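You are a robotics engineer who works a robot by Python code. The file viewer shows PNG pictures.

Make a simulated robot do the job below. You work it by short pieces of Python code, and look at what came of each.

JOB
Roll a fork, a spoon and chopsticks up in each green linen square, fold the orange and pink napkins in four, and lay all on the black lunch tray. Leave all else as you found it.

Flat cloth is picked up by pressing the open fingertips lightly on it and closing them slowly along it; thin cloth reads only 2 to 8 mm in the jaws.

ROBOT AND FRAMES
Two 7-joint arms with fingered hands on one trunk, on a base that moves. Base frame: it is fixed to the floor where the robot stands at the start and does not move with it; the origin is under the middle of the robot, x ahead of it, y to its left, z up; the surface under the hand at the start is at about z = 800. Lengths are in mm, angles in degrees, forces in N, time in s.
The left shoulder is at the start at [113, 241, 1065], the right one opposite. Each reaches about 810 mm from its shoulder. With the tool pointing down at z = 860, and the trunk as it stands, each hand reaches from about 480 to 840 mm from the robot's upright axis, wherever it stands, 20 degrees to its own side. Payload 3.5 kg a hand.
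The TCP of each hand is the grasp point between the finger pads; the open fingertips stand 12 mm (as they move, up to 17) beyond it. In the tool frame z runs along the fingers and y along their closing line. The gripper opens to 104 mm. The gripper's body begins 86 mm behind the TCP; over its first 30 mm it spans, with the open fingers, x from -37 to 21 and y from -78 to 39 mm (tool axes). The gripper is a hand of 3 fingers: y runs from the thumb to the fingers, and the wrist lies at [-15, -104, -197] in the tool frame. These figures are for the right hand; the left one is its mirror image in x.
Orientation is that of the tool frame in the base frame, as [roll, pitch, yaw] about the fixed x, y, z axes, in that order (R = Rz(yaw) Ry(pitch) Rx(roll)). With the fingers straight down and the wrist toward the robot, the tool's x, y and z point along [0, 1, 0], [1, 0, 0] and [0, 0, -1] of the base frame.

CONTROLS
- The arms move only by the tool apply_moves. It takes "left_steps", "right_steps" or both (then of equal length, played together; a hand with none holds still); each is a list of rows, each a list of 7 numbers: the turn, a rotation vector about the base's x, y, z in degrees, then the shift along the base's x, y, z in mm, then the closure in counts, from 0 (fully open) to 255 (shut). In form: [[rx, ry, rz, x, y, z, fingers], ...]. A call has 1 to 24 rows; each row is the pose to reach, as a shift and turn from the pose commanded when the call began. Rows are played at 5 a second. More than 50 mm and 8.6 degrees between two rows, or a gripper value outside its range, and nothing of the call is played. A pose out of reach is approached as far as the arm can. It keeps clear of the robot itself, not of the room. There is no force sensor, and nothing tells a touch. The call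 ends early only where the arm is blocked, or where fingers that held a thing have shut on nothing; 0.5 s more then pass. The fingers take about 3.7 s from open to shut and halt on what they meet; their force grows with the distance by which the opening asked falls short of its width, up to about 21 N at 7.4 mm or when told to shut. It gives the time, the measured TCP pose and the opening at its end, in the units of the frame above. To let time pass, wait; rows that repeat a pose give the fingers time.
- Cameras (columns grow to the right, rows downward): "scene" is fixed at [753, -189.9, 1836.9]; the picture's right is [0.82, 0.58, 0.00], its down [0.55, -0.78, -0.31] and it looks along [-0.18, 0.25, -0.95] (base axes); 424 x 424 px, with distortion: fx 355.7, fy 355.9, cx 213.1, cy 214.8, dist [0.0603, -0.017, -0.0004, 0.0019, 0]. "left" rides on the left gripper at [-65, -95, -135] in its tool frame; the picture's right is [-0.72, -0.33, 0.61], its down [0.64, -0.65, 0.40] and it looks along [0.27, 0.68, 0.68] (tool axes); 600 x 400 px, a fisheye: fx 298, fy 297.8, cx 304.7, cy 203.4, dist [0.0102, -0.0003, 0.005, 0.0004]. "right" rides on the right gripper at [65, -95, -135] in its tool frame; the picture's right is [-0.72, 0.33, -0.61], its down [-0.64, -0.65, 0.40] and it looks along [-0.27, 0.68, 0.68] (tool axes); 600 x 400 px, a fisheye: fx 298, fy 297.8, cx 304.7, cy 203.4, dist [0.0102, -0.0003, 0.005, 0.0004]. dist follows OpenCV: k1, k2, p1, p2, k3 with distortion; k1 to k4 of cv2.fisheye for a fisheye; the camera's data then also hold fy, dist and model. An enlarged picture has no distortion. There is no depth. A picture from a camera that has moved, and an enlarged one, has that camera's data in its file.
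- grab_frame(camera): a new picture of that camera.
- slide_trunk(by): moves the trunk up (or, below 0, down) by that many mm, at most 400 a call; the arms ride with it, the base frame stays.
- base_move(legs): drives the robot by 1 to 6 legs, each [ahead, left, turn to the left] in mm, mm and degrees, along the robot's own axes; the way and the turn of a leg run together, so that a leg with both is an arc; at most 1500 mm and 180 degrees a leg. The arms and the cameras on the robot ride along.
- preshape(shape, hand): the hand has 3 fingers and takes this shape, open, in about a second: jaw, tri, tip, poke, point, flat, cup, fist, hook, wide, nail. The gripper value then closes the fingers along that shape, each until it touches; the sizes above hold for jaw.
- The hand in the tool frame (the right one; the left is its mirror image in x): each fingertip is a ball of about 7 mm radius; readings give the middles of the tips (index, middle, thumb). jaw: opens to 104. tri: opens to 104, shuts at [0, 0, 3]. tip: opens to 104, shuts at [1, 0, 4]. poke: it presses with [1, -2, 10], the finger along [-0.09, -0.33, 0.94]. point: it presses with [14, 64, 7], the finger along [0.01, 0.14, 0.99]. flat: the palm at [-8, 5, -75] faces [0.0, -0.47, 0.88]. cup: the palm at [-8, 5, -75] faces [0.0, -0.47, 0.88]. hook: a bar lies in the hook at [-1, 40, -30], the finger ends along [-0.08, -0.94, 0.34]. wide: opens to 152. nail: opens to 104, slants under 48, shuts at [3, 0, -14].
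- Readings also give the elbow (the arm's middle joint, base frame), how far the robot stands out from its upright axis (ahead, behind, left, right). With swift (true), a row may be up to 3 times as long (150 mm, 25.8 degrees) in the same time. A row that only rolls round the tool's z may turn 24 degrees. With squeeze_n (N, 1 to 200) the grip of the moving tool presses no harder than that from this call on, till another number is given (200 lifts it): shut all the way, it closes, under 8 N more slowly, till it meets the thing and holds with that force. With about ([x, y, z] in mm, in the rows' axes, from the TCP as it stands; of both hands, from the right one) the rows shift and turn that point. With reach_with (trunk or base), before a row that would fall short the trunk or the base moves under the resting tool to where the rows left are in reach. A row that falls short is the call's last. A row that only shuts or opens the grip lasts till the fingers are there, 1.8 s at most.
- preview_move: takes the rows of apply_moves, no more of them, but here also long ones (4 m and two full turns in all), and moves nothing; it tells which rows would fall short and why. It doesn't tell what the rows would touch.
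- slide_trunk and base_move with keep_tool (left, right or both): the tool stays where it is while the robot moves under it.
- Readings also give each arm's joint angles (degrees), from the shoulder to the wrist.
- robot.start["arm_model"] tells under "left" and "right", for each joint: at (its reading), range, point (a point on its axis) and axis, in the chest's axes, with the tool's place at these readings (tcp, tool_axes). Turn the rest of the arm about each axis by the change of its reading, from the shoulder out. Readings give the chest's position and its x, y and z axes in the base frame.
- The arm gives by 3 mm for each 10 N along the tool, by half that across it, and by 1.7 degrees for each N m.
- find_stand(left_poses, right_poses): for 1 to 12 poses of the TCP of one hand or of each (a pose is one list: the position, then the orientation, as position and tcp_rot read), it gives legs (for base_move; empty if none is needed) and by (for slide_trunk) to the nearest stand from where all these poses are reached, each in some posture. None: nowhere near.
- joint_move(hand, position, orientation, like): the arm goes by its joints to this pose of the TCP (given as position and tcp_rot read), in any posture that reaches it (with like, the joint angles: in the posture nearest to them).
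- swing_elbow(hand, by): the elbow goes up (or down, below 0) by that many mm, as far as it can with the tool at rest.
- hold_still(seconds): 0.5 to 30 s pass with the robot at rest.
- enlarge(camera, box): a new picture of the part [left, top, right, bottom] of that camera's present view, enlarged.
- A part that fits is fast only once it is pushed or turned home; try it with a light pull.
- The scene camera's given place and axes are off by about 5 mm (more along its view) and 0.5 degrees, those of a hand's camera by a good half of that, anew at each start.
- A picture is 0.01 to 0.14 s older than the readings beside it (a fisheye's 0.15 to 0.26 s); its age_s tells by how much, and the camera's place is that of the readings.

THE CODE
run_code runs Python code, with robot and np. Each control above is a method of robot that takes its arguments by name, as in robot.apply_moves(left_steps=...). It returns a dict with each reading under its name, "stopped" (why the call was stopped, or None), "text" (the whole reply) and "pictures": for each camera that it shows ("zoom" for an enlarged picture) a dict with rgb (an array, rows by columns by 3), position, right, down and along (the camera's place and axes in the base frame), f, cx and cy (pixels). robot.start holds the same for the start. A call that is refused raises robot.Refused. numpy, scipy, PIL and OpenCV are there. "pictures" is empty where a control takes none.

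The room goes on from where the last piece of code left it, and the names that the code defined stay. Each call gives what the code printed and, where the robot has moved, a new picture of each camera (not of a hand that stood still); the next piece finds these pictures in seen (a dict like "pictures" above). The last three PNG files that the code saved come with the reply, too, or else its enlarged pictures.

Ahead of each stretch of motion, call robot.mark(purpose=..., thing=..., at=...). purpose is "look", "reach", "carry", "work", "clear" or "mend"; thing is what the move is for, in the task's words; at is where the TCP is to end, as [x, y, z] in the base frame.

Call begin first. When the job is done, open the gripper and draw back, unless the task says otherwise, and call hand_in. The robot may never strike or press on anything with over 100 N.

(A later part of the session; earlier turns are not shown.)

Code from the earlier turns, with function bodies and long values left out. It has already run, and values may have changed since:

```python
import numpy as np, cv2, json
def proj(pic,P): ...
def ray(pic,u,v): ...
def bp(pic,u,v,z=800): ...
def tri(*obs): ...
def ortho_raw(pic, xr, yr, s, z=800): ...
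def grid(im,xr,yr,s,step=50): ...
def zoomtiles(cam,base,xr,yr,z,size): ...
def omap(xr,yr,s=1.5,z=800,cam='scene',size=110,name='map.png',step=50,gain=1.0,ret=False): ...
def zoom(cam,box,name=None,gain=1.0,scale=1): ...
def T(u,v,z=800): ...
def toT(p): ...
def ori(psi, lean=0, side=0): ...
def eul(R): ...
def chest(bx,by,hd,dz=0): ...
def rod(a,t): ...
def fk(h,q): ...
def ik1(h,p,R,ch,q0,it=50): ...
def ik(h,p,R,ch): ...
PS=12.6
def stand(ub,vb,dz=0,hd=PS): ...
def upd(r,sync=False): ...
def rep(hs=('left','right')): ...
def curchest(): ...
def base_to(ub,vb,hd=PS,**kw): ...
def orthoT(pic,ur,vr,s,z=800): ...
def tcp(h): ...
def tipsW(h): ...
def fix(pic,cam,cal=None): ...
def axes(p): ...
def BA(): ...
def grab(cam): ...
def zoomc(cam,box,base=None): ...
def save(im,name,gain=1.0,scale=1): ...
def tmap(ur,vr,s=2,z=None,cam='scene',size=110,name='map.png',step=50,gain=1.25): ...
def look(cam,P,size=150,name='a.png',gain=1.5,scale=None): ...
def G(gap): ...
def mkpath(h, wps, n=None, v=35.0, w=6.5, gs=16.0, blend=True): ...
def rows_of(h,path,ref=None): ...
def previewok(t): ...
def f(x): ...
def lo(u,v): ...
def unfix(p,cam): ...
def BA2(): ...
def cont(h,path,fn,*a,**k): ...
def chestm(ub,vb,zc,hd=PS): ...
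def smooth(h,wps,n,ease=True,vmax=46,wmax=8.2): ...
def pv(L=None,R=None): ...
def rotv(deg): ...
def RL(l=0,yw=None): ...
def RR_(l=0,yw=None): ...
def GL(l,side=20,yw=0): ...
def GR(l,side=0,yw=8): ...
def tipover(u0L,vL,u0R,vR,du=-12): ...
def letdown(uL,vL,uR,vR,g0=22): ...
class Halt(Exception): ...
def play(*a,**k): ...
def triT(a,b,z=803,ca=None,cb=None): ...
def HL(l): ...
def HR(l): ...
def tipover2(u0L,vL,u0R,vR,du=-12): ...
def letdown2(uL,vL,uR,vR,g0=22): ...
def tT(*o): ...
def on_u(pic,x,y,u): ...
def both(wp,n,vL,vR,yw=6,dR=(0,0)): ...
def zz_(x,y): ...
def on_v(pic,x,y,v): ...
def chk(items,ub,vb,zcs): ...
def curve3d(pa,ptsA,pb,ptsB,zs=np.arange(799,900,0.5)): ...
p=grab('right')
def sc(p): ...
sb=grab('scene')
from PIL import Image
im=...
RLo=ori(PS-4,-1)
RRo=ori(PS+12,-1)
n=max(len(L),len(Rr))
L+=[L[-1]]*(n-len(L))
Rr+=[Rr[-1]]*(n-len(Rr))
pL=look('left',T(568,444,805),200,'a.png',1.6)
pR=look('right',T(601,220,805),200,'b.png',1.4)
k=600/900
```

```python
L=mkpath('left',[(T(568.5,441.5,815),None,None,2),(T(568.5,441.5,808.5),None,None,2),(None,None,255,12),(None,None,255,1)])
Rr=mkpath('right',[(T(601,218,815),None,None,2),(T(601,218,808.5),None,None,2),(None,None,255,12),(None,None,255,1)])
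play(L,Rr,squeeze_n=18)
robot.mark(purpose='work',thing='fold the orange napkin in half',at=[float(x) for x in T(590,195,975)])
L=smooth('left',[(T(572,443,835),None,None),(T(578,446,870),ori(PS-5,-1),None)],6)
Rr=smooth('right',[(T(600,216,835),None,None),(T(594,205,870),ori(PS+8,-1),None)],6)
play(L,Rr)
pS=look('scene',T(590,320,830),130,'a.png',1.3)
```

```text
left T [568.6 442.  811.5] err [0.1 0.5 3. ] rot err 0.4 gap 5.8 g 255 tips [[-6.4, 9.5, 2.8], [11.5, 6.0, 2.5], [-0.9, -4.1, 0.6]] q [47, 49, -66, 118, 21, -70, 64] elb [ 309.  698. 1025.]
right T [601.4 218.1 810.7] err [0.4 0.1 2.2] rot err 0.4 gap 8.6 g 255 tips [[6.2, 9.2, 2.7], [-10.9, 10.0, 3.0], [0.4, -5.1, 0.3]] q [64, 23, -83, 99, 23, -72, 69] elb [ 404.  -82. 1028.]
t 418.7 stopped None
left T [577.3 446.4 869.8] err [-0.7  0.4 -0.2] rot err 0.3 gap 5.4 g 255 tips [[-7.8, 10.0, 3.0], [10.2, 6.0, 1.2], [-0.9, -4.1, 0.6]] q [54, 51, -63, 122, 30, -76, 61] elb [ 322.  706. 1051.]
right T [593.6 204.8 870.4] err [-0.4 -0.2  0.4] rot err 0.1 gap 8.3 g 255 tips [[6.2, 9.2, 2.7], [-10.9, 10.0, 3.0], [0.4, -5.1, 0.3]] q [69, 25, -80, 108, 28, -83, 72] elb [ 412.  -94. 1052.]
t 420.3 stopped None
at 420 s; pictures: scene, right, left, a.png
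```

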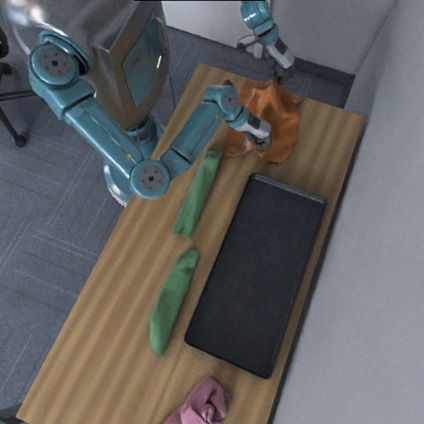

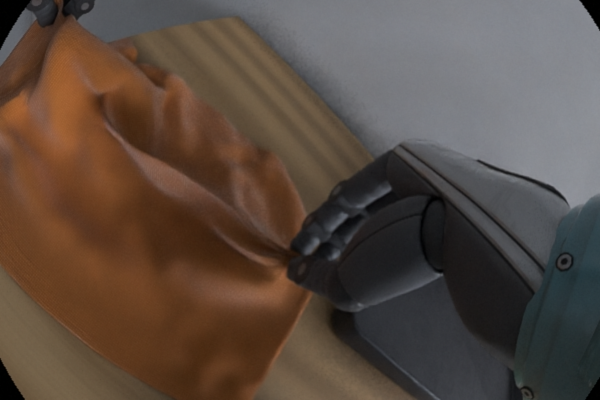

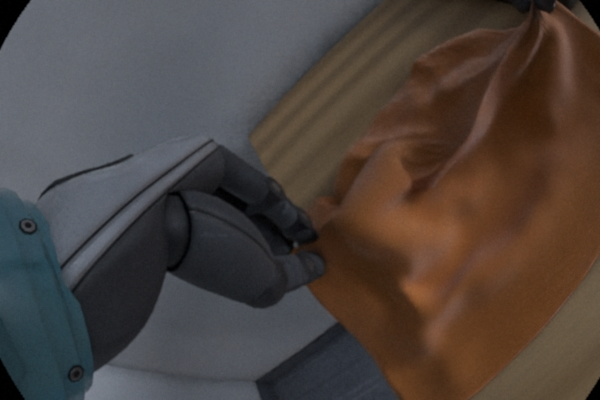

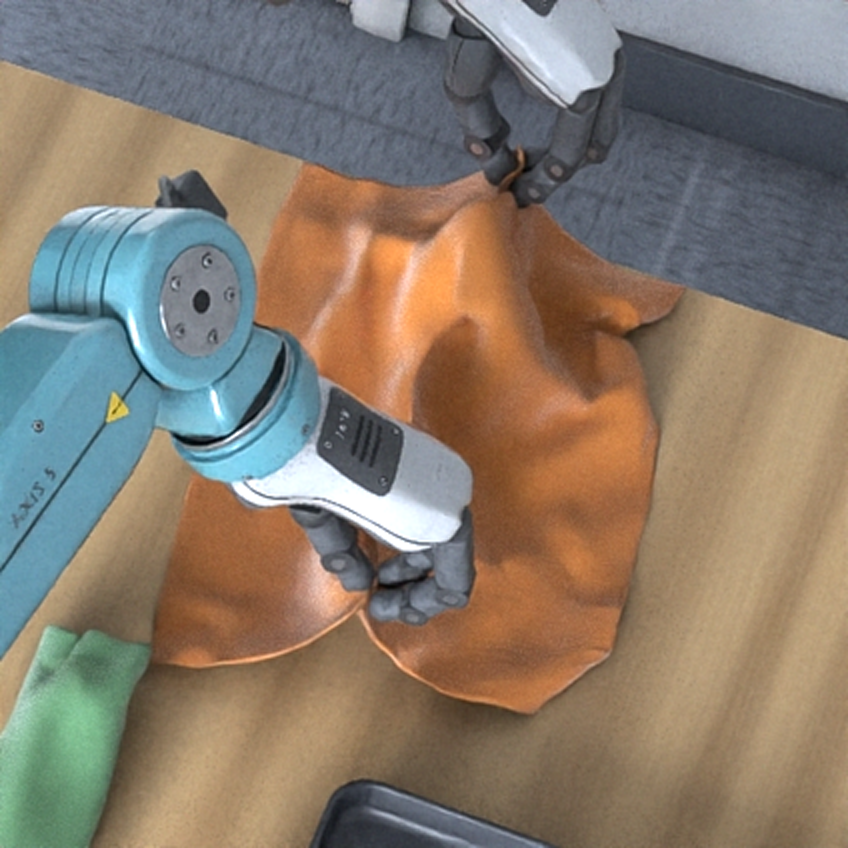

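```python
L=smooth('left',[(T(585,448,925),ori(PS-8,-3),None),(T(590,449,980),ori(PS-10,-5),None)],10)
Rr=smooth('right',[(T(591,194,925),ori(PS+10,-3),None),(T(590,189,980),ori(PS+12,-5),None)],10)
pv(L,Rr)
play(L,Rr)
pS=look('scene',T(590,320,900),130,'a.png',1.3)
```

```text
every row is in reach
left T [588.9 449.5 980.2] err [-1.1  0.5  0.2] rot err 0.2 gap 5.4 g 255 tips [[-7.8, 10.0, 3.0], [10.2, 6.0, 1.2], [-0.9, -4.1, 0.6]] q [66, 54, -56, 127, 45, -81, 54] elb [ 336.  719. 1097.]
right T [589.9 188.9 980.2] err [-0.1 -0.1  0.2] rot err 0.4 gap 6.5 g 255 tips [[5.8, 10.5, 3.8], [-11.8, 8.6, 2.5], [0.4, -5.1, 0.3]] q [78, 29, -72, 119, 38, -91, 67] elb [ 424. -117. 1101.]
t 422.9 stopped None
at 424 s; pictures: scene, right, left, a.png
```

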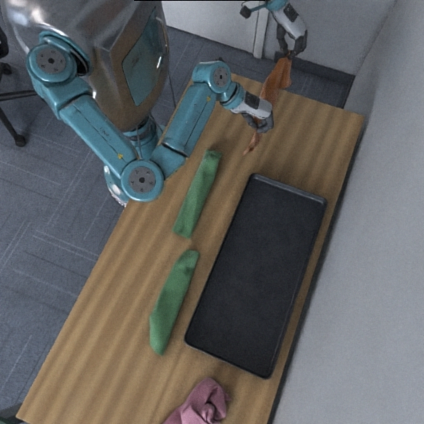

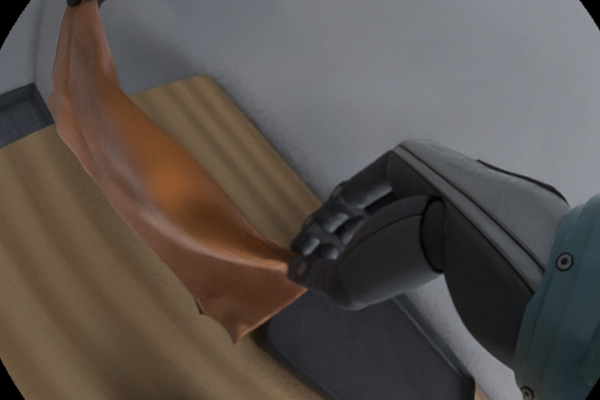

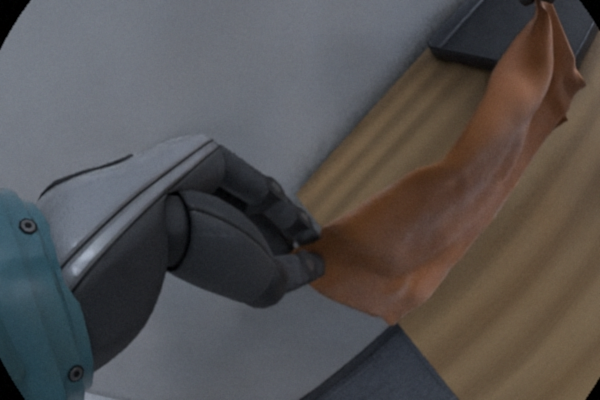

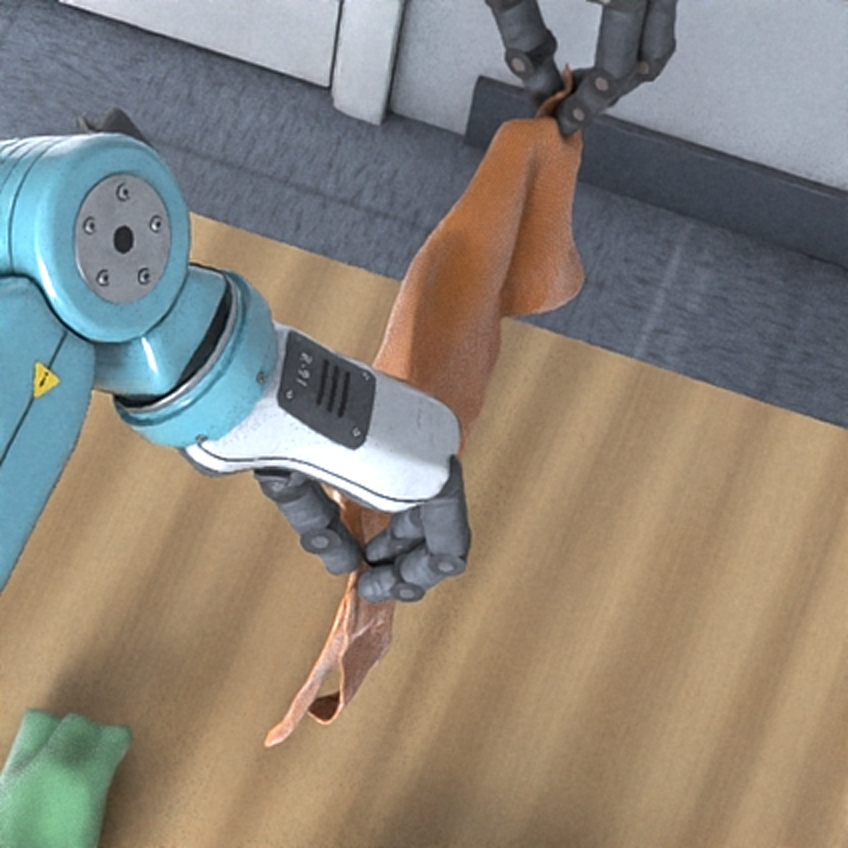

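```python
pR=look('right',T(580,260,880),280,'a.png',1.7)
pL=look('left',T(580,330,900),330,'b.png',1.7)
pS=look('scene',T(580,190,860),50,'c.png',1.3)
```

```text
at 424 s; pictures: a.png, b.png, c.png
```

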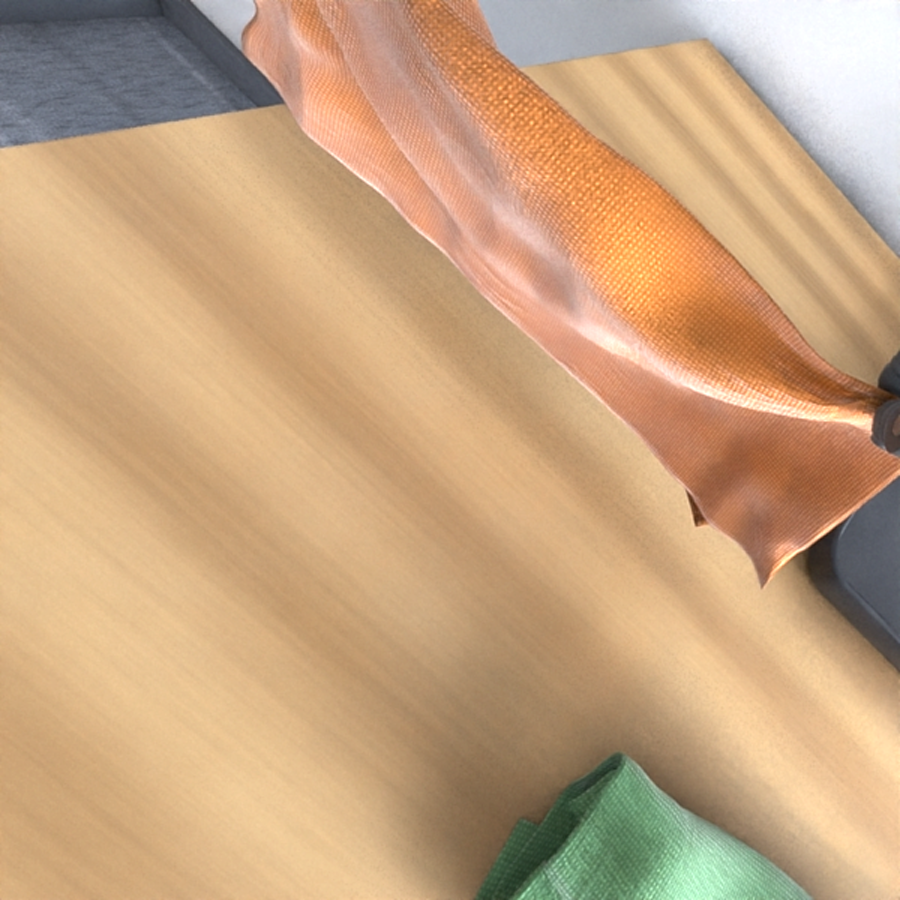

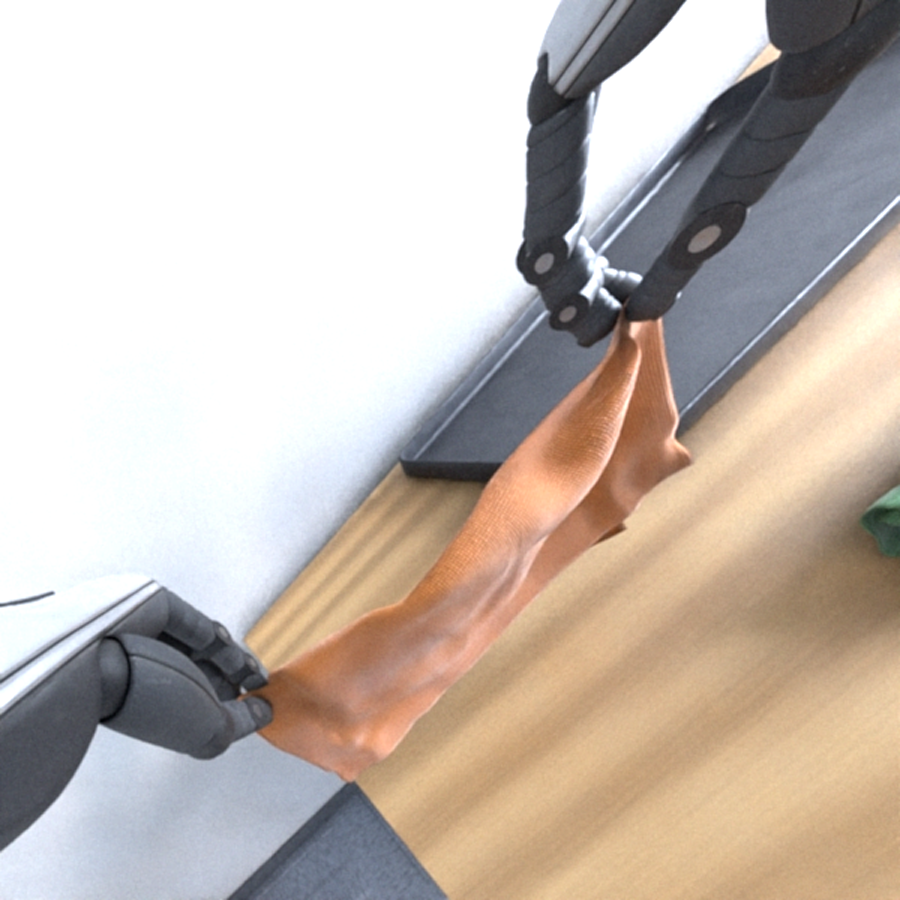

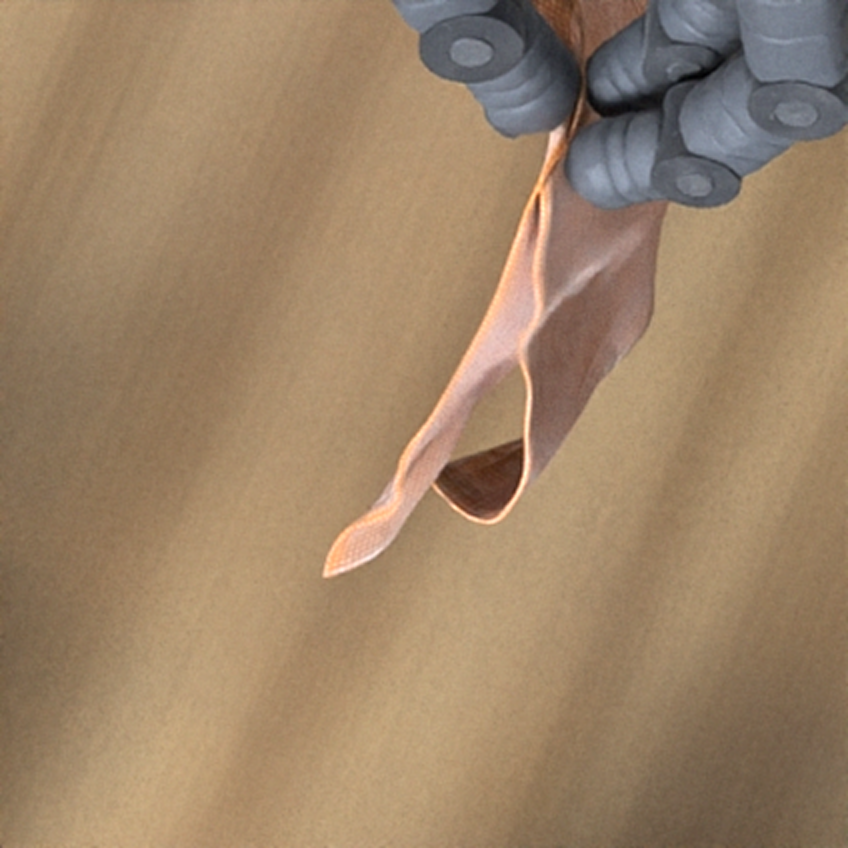

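```python
k=600/900; ks=424/848
print('A',tT((pR,763*k,588*k),(pL,692*k,460*k),(pS,325*ks,577*ks)))
print('D',tT((pR,695*k,527*k),(pL,627*k,530*k)))
print('Dbend',np.round(toT(bp(pS,492*ks,522*ks,845)),1))
print('B',tT((pR,243*k,40*k),(pL,352*k,782*k)))
print('mid',tT((pR,303*k,132*k),(pL,388*k,758*k)))
pS2=look('scene',T(590,420,900),70,'a.png',1.3)
pR2=look('right',T(590,450,900),130,'b.png',1.7)
```

```text
A (array([571.1, 153.5, 860.2]), [0.3, 1.2, 1.2])
D (array([577.1, 190.3, 836.5]), [1.5, 1.5])
Dbend [594.7 184.1 845. ]
B (array([579.2, 463.2, 848.7]), [3.4, 3.4])
mid (array([578.3, 429.7, 833.1]), [2.2, 2.2])
at 424 s; pictures: a.png, b.png
```

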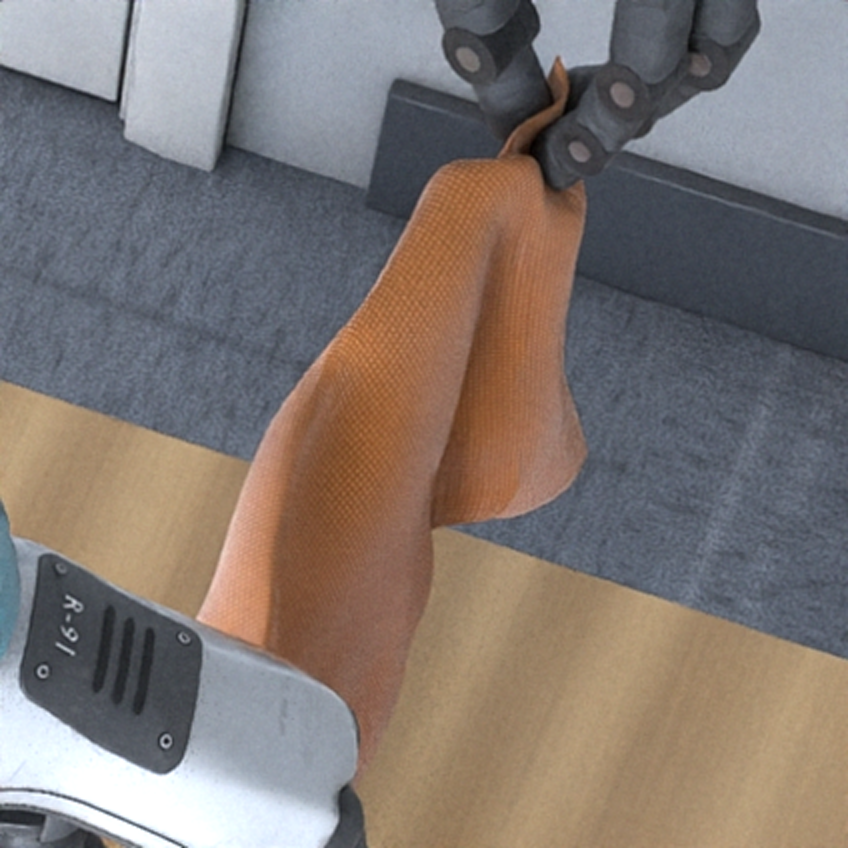

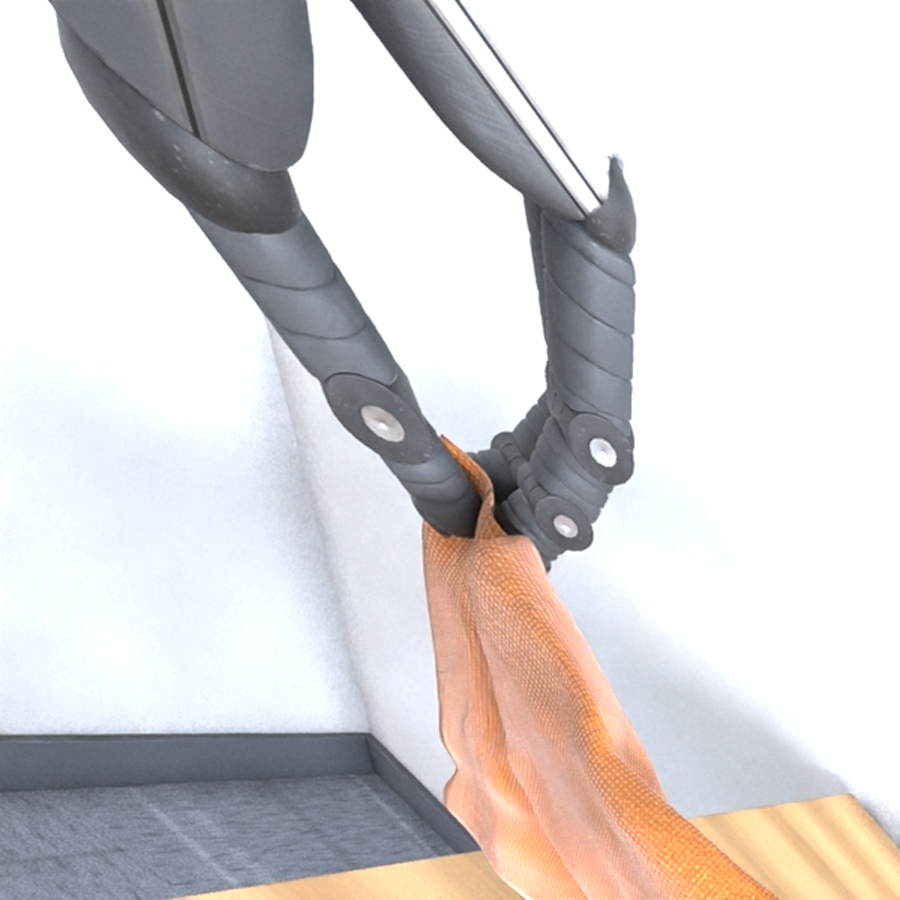

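```python
for far in('left','right'):
    near='left' if far=='right' else 'right'
    Ry={'left':ori(PS-90),'right':ori(PS+90)}
    print('far',far)
    for (v,z) in[(310,808),(310,990),(400,980),(230,815),(230,980),(400,815)]:
        print(v,z,end=': '); chk([(far,T(670,v,z),Ry[far]),(near,T(550,v,z),Ry[near])],90.3,246.7,[1190])
print('lay1')
chk([('left',T(520,452,985),ori(PS-8,0)),('right',T(520,180,985),ori(PS+10,0)),('left',T(680,452,820),ori(PS-5,25)),('right',T(680,180,820),ori(PS+5,25))],90.3,246.7,[1190])
```

```text
far left
310 808: 1190 l:e0/m35j2 r:e0/m35j2
310 990: 1190 l:e0/m37j6 r:e0/m38j2
400 980: 1190 l:e0/m34j6 r:e0/m22j2
230 815: 1190 l:e0/m23j2 r:e0/m48j2
230 980: 1190 l:e0/m31j2 r:e0/m44j4
400 815: 1190 l:e0/m42j6 r:e0/m19j2
far right
310 808: 1190 r:e3/m8j2 l:e0/m52j4
310 990: 1190 r:e0/m22j2 l:e0/m41j4
400 980: 1190 r:e13/m0j2 l:e0/m39j4
230 815: 1190 r:e0/m29j2 l:e0/m43j2
230 980: 1190 r:e0/m36j2 l:e0/m46j2
400 815: 1190 r:e38/m4j2 l:e0/m50j4
lay1
1190 l:e0/m4j4 r:e0/m12j4 l:e0/m42j6 r:e0/m30j2
at 424 s; pictures: none, as the robot has not moved
```

```python
robot.mark(purpose='work',thing='fold the orange napkin in half',at=[float(x) for x in T(680,180,824)])
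L=smooth('left',[(T(522,451,978),ori(PS-10,-3),None)],7)
Rr=smooth('right',[(T(522,179,978),ori(PS+12,-3),None)],7)
play(L,Rr)
pR=look('right',T(520,300,900),330,'a.png',1.7)
pL=look('left',T(520,330,900),330,'b.png',1.7)
pS=look('scene',T(520,320,900),130,'c.png',1.3)
```

```text
left T [521.6 451.3 977.5] err [-0.4  0.3 -0.5] rot err 0.3 gap 5.4 g 255 tips [[-7.8, 10.0, 3.0], [10.2, 6.0, 1.2], [-0.9, -4.1, 0.6]] q [62, 60, -55, 141, 46, -86, 61] elb [ 310.  737. 1102.]
right T [521.5 179.  977.9] err [-0.5  0.  -0.1] rot err 0.1 gap 6.5 g 255 tips [[5.8, 10.5, 3.8], [-10.3, 9.3, 3.1], [0.4, -5.1, 0.3]] q [76, 32, -72, 133, 40, -99, 75] elb [ 415. -130. 1095.]
t 426.1 stopped None
at 427 s; pictures: scene, right, left, a.png, b.png, c.png
```

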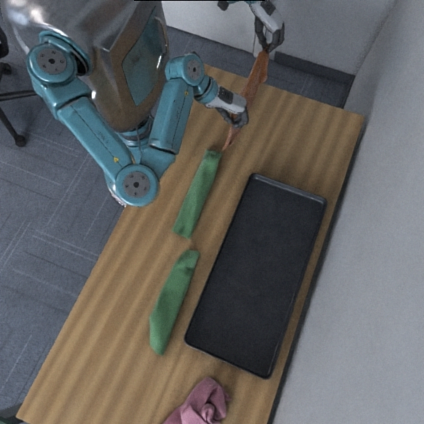

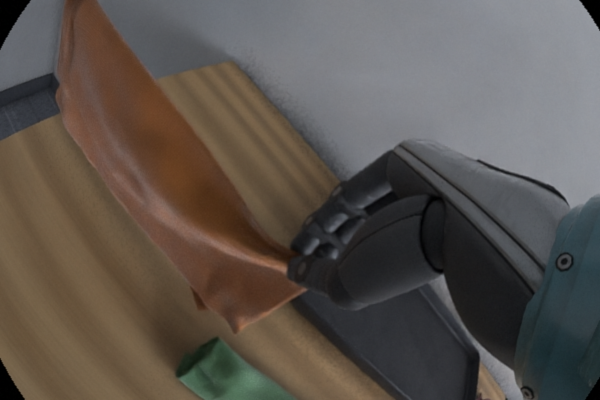

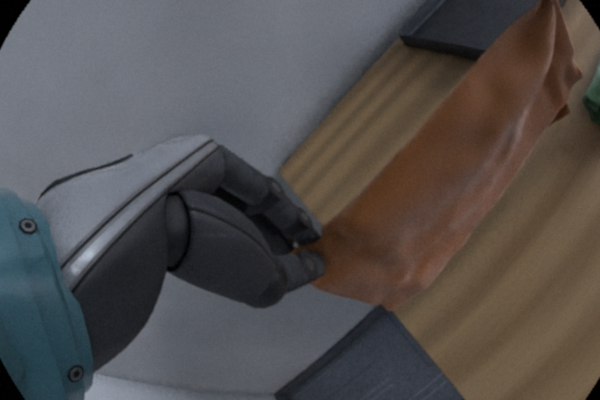

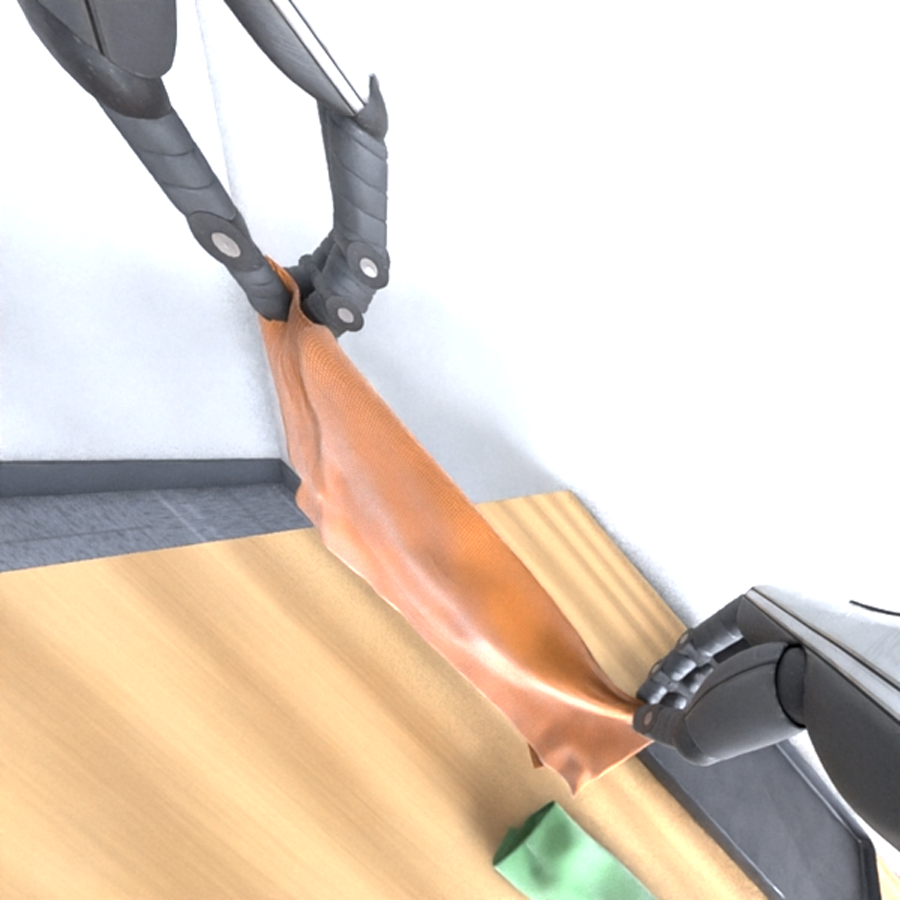

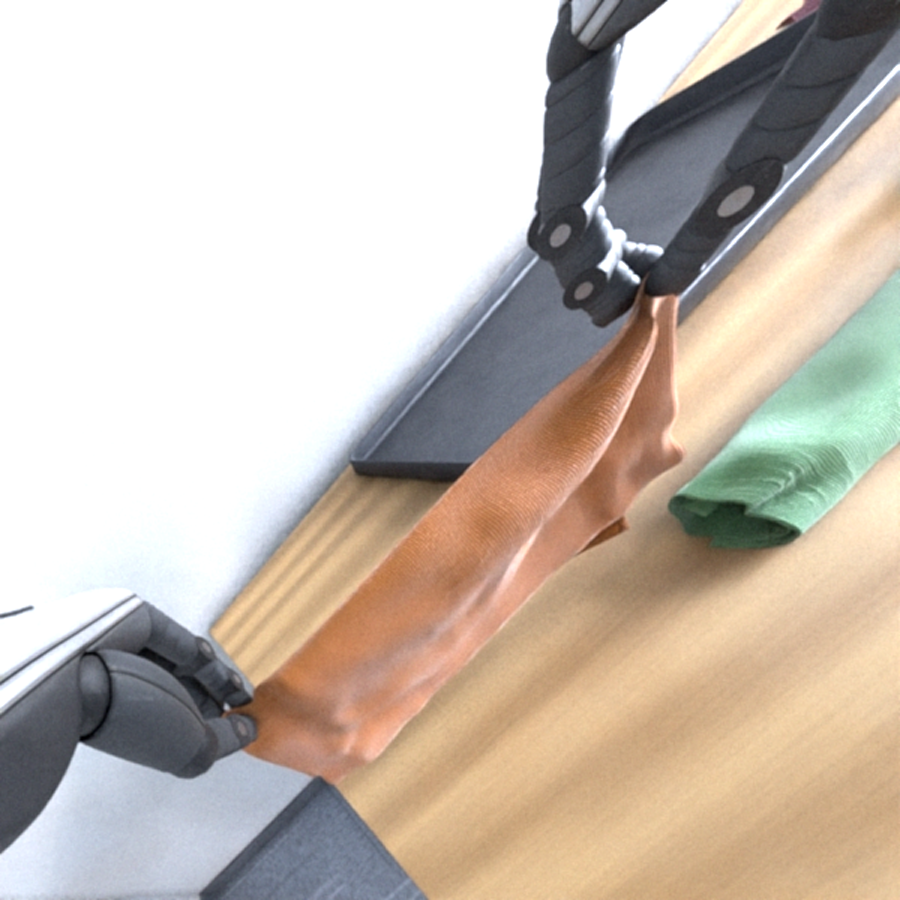

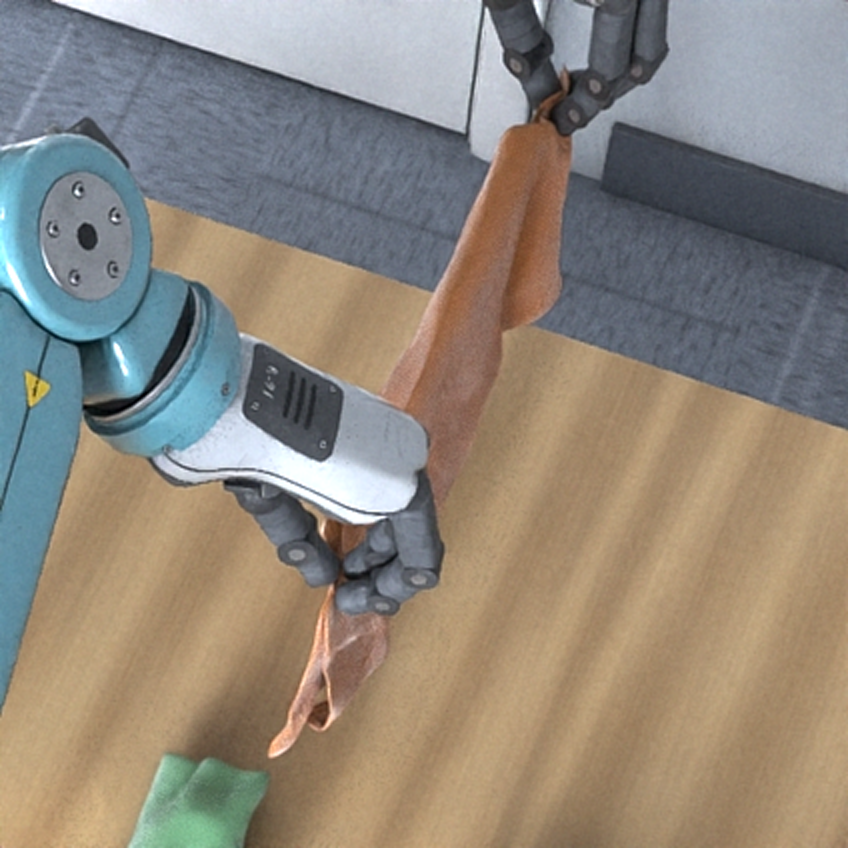

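```python
wp=[(545,948,0),(590,903,8),(640,858,19),(688,826,30)]
L=smooth('left',[(T(u,451,z),rotv(l)@ori(PS-8),None) for u,z,l in wp],14)
Rr=smooth('right',[(T(u,177,z),rotv(l)@ori(PS+9),None) for u,z,l in wp],14)
print(np.round(toT(L[-1][1][:,2]),2), len(L),len(Rr))
pv(L,Rr)
```

```text
[-0.5   0.   -0.87] 14 14
every row is in reach
at 427 s; pictures: scene
```

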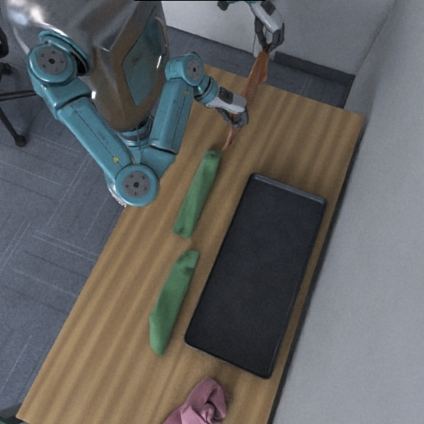

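```python
play(L,Rr)
pR=look('right',T(600,270,805),380,'a.png',1.5)
pL=look('left',T(600,350,805),380,'b.png',1.5)
pS=look('scene',T(600,310,810),130,'c.png',1.3)
```

```text
left T [687.3 451.8 825.8] err [-0.7  0.8 -0.2] rot err 0.2 gap 5.4 g 255 tips [[-7.8, 10.0, 3.0], [10.2, 6.0, 1.2], [-1.4, -2.9, 0.7]] q [73, 20, -63, 47, 63, -79, 16] elb [ 433.  565. 1078.]
right T [688.  177.9 826.7] err [-0.   0.9  0.7] rot err 0.3 gap 6.5 g 255 tips [[5.8, 8.7, 2.1], [-10.3, 9.3, 3.1], [0.4, -5.1, 0.3]] q [78, 0, -70, 32, 64, -75, 22] elb [ 448.   32. 1094.]
t 430.5 stopped None
at 431 s; pictures: scene, right, left, a.png, b.png, c.png
```

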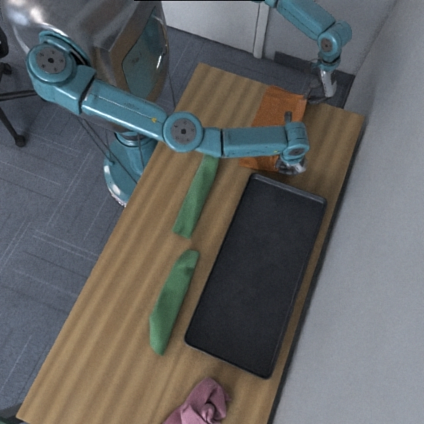

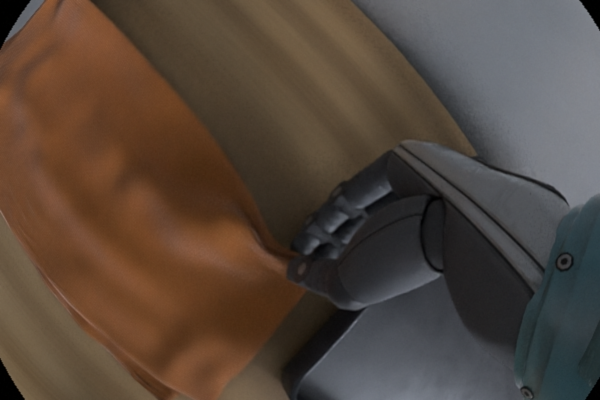

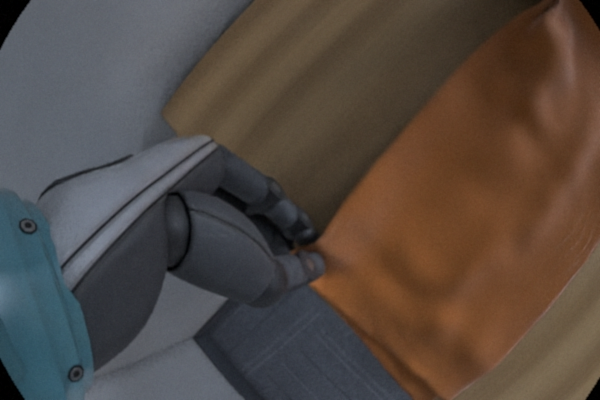

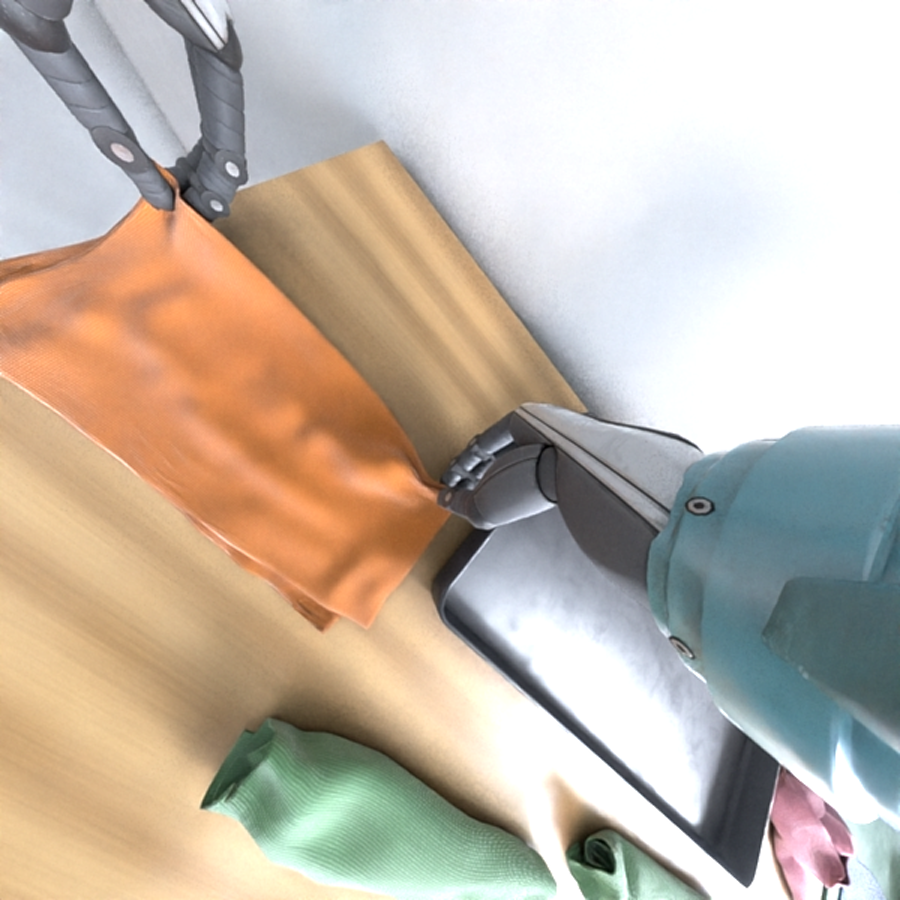

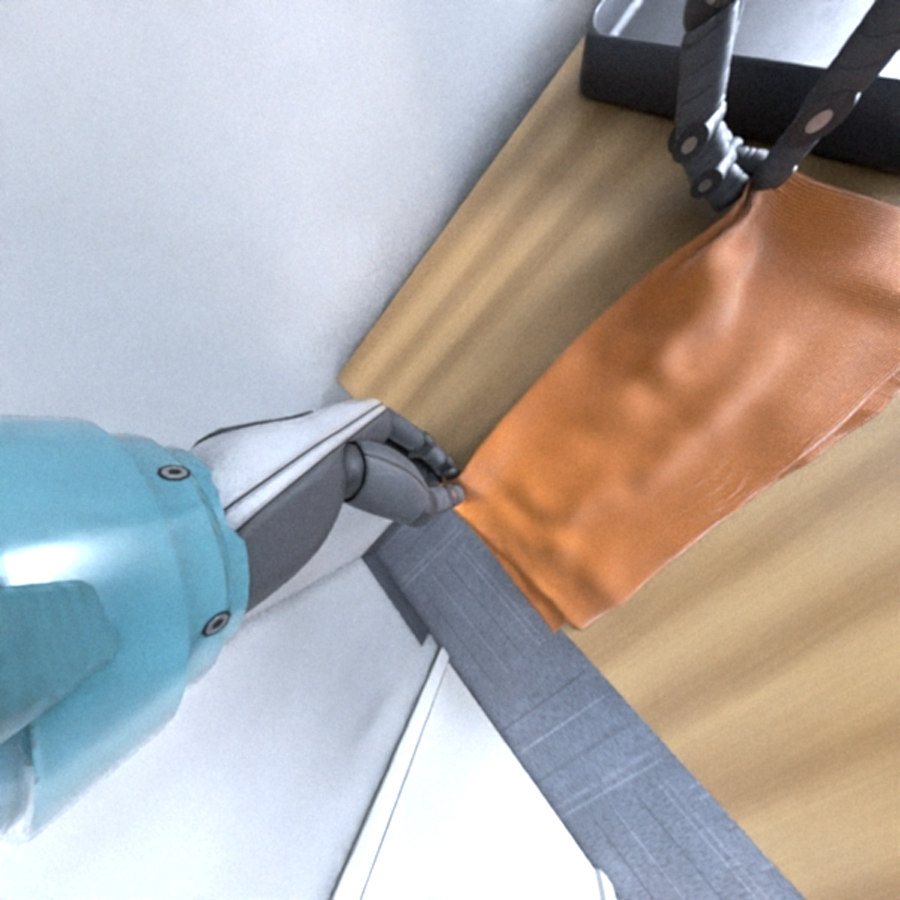

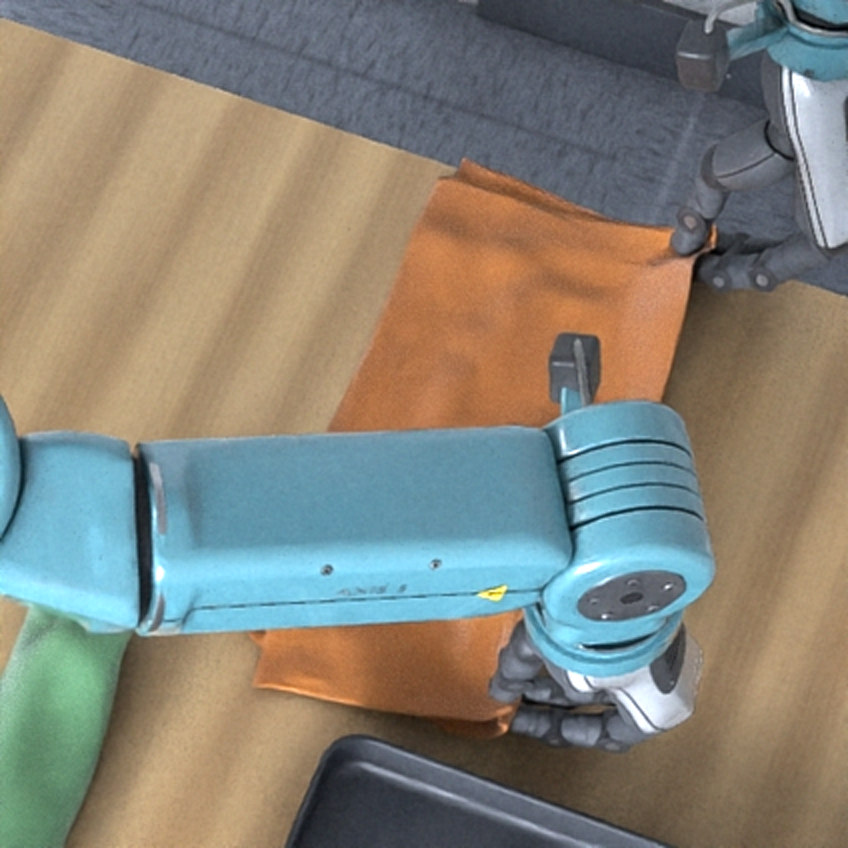

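```python
robot.mark(purpose='clear',thing='orange napkin',at=[float(x) for x in T(705,177,850)])
L=mkpath('left',[(T(690,451,826),None,G(14),3),(T(702,451,832),None,G(32),4)])
Rr=mkpath('right',[(T(690,177,826),None,G(14),3),(T(702,177,832),None,G(32),4)])
play(L,Rr)
robot.mark(purpose='reach',thing='middle of the halved orange napkin',at=[float(x) for x in T(575,312,808)])
L=smooth('left',[(T(712,449,865),rotv(22)@ori(PS-14),G(36)),(T(700,425,900),rotv(6)@ori(PS-45),G(40)),(T(680,385,900),ori(PS-78),G(42))],13)
Rr=smooth('right',[(T(712,180,865),rotv(22)@ori(PS+15),G(36)),(T(660,200,900),rotv(6)@ori(PS+45),G(40)),(T(590,235,900),ori(PS+78),G(42))],13)
n=max(len(L),len(Rr)); L+=[L[-1]]*(n-len(L)); Rr+=[Rr[-1]]*(n-len(Rr))
play(L,Rr)
tmap((500,740),(130,500),2.4,cam='scene',size=110,name='a.png',step=20)
tmap((500,740),(130,500),2.4,cam='left',size=None,name='b.png',step=20,gain=1.6)
tmap((500,740),(130,500),2.4,cam='right',size=None,name='c.png',step=20,gain=1.6)
```

```text
left T [701.6 451.4 831.9] err [-0.4  0.4 -0.1] rot err 0.3 gap 30.6 g 177 tips [[-6.1, 23.4, 4.0], [11.3, 23.3, 3.7], [0.9, -23.0, 3.0]] q [76, 16, -63, 38, 63, -78, 12] elb [ 442.  546. 1089.]
right T [699.8 176.7 831.9] err [-2.2 -0.3 -0.1] rot err 0.2 gap 28.1 g 177 tips [[5.9, 21.5, 3.6], [-11.0, 22.4, 4.4], [-1.1, -23.2, 2.8]] q [82, -7, -68, 15, 65, -72, 13] elb [ 448.   71. 1114.]
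t 433.0 stopped None
left T [679.2 385.5 899.9] err [-0.8  0.5 -0.1] rot err 0.3 gap 40.7 g 152 tips [[-6.2, 27.2, 3.9], [11.1, 28.5, 4.2], [-0.2, -28.1, 2.6]] q [70, 27, -55, 66, 87, -74, -51] elb [ 417.  606. 1072.]
right T [589.6 234.9 900.1] err [-0.4 -0.1  0.1] rot err 0.4 gap 39.6 g 152 tips [[6.2, 28.3, 5.4], [-11.5, 27.7, 4.6], [0.6, -28.0, 3.6]] q [73, 26, -71, 91, 79, -62, -20] elb [ 422.  -98. 1073.]
t 436.2 stopped None
at 436 s; pictures: scene, right, left, a.png, b.png, c.png
```

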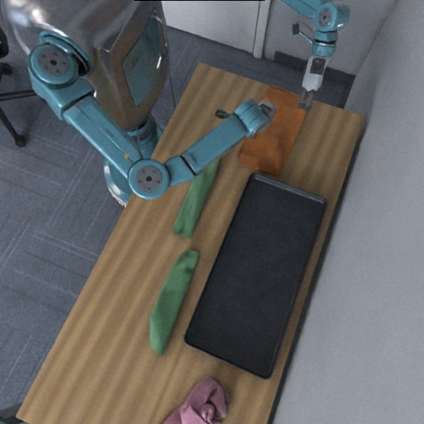

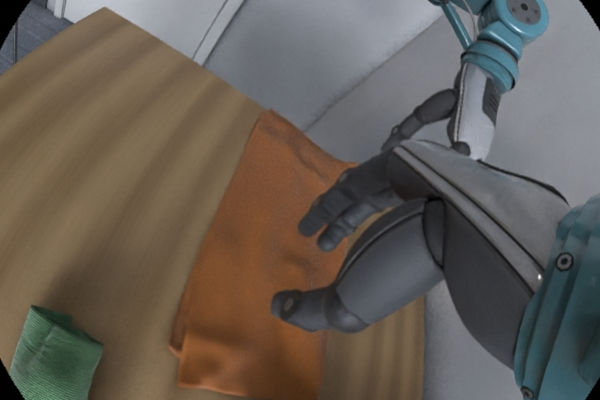

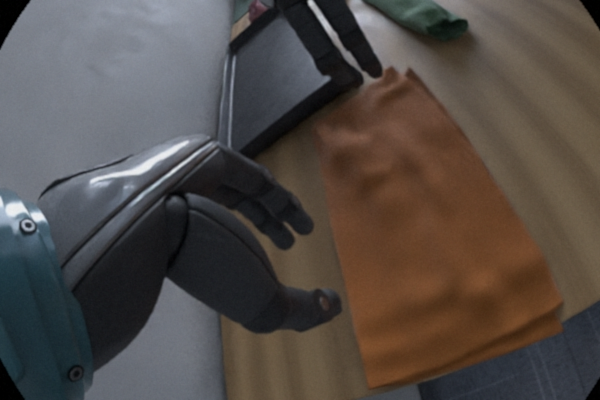

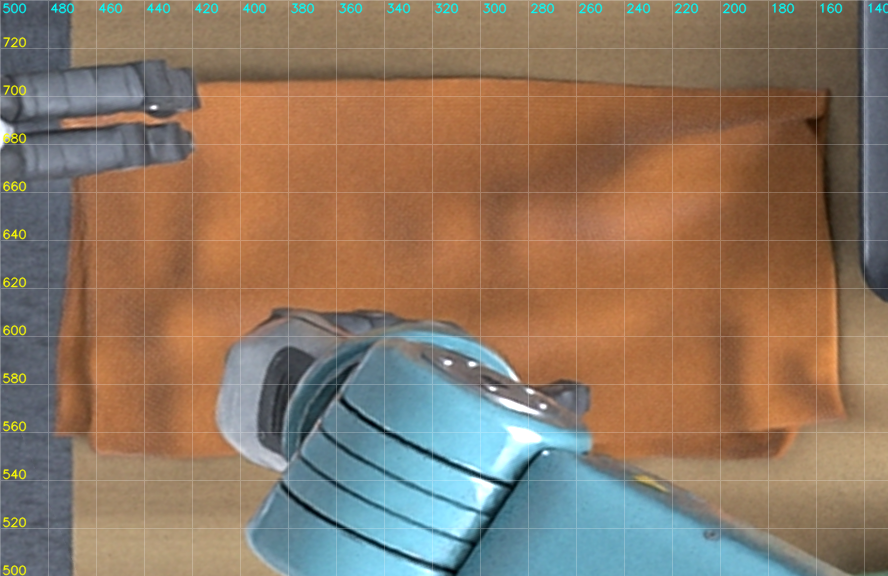

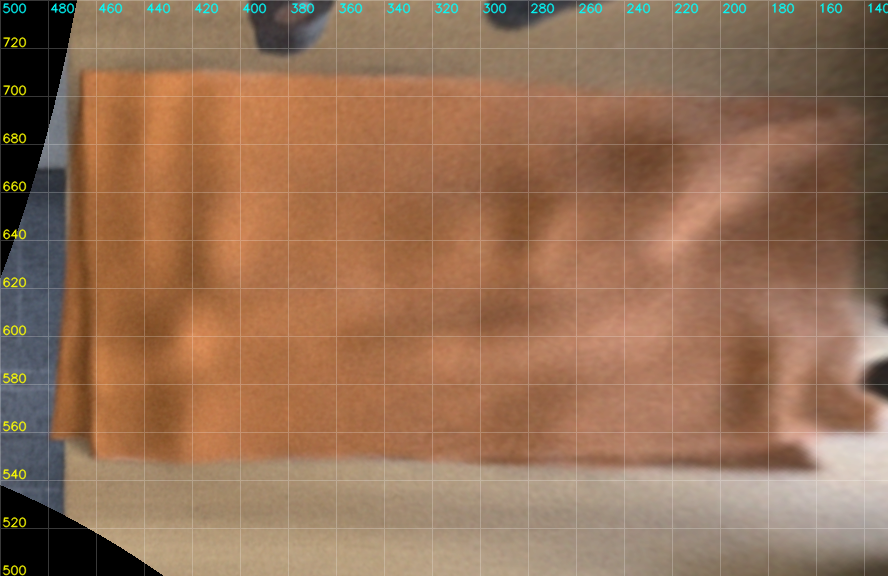

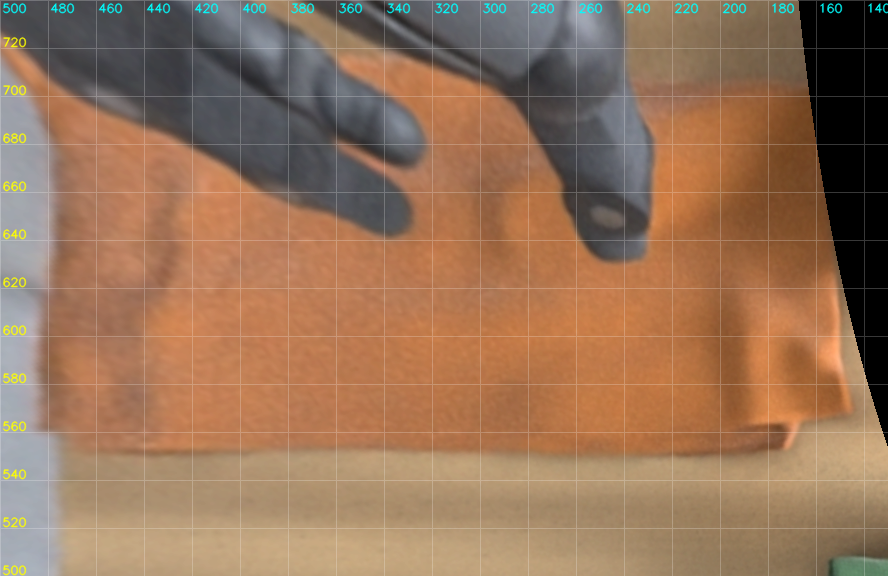

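```python
RLo=ori(PS-90,-1); RRo=ori(PS+90,-1)
L=smooth('left',[(T(686,330,865),RLo,G(46)),(T(686,310,824),RLo,G(46))],7)
Rr=smooth('right',[(T(570,295,865),RRo,G(46)),(T(569,313,824),RRo,G(46))],7)
n=max(len(L),len(Rr)); L+=[L[-1]]*(n-len(L)); Rr+=[Rr[-1]]*(n-len(Rr))
L=cont('left',L,mkpath,[(T(686,310,814),None,None,1),(T(686,310,809),None,None,2),(None,None,255,13)])
Rr=cont('right',Rr,mkpath,[(T(569,313,814),None,None,1),(T(569,313,809),None,None,2),(None,None,255,13)])
print(len(L)); pv(L,Rr)
play(L,Rr,squeeze_n=18)
pR=look('right',T(569,313,812),150,'a.png',1.6)
pL=look('left',T(640,310,812),300,'b.png',1.6)
```

```text
23
every row is in reach
left T [685.8 308.6 811.9] err [-0.2 -1.4  2.9] rot err 0.4 gap 10.8 g 255 tips [[-5.7, 10.5, 2.9], [10.5, 9.8, 1.9], [-0.8, -3.7, -0.3]] q [71, 6, -56, 33, 88, -71, -78] elb [ 438.  495. 1063.]
right T [568.7 314.1 811.7] err [-0.3  1.1  2.7] rot err 0.3 gap 9.0 g 255 tips [[6.1, 10.7, 2.7], [-11.1, 10.2, 3.0], [1.8, -5.2, 0.9]] q [65, 10, -75, 73, 80, -56, -39] elb [ 420.  -19. 1031.]
t 443.8 stopped None
at 444 s; pictures: scene, right, left, a.png, b.png
```

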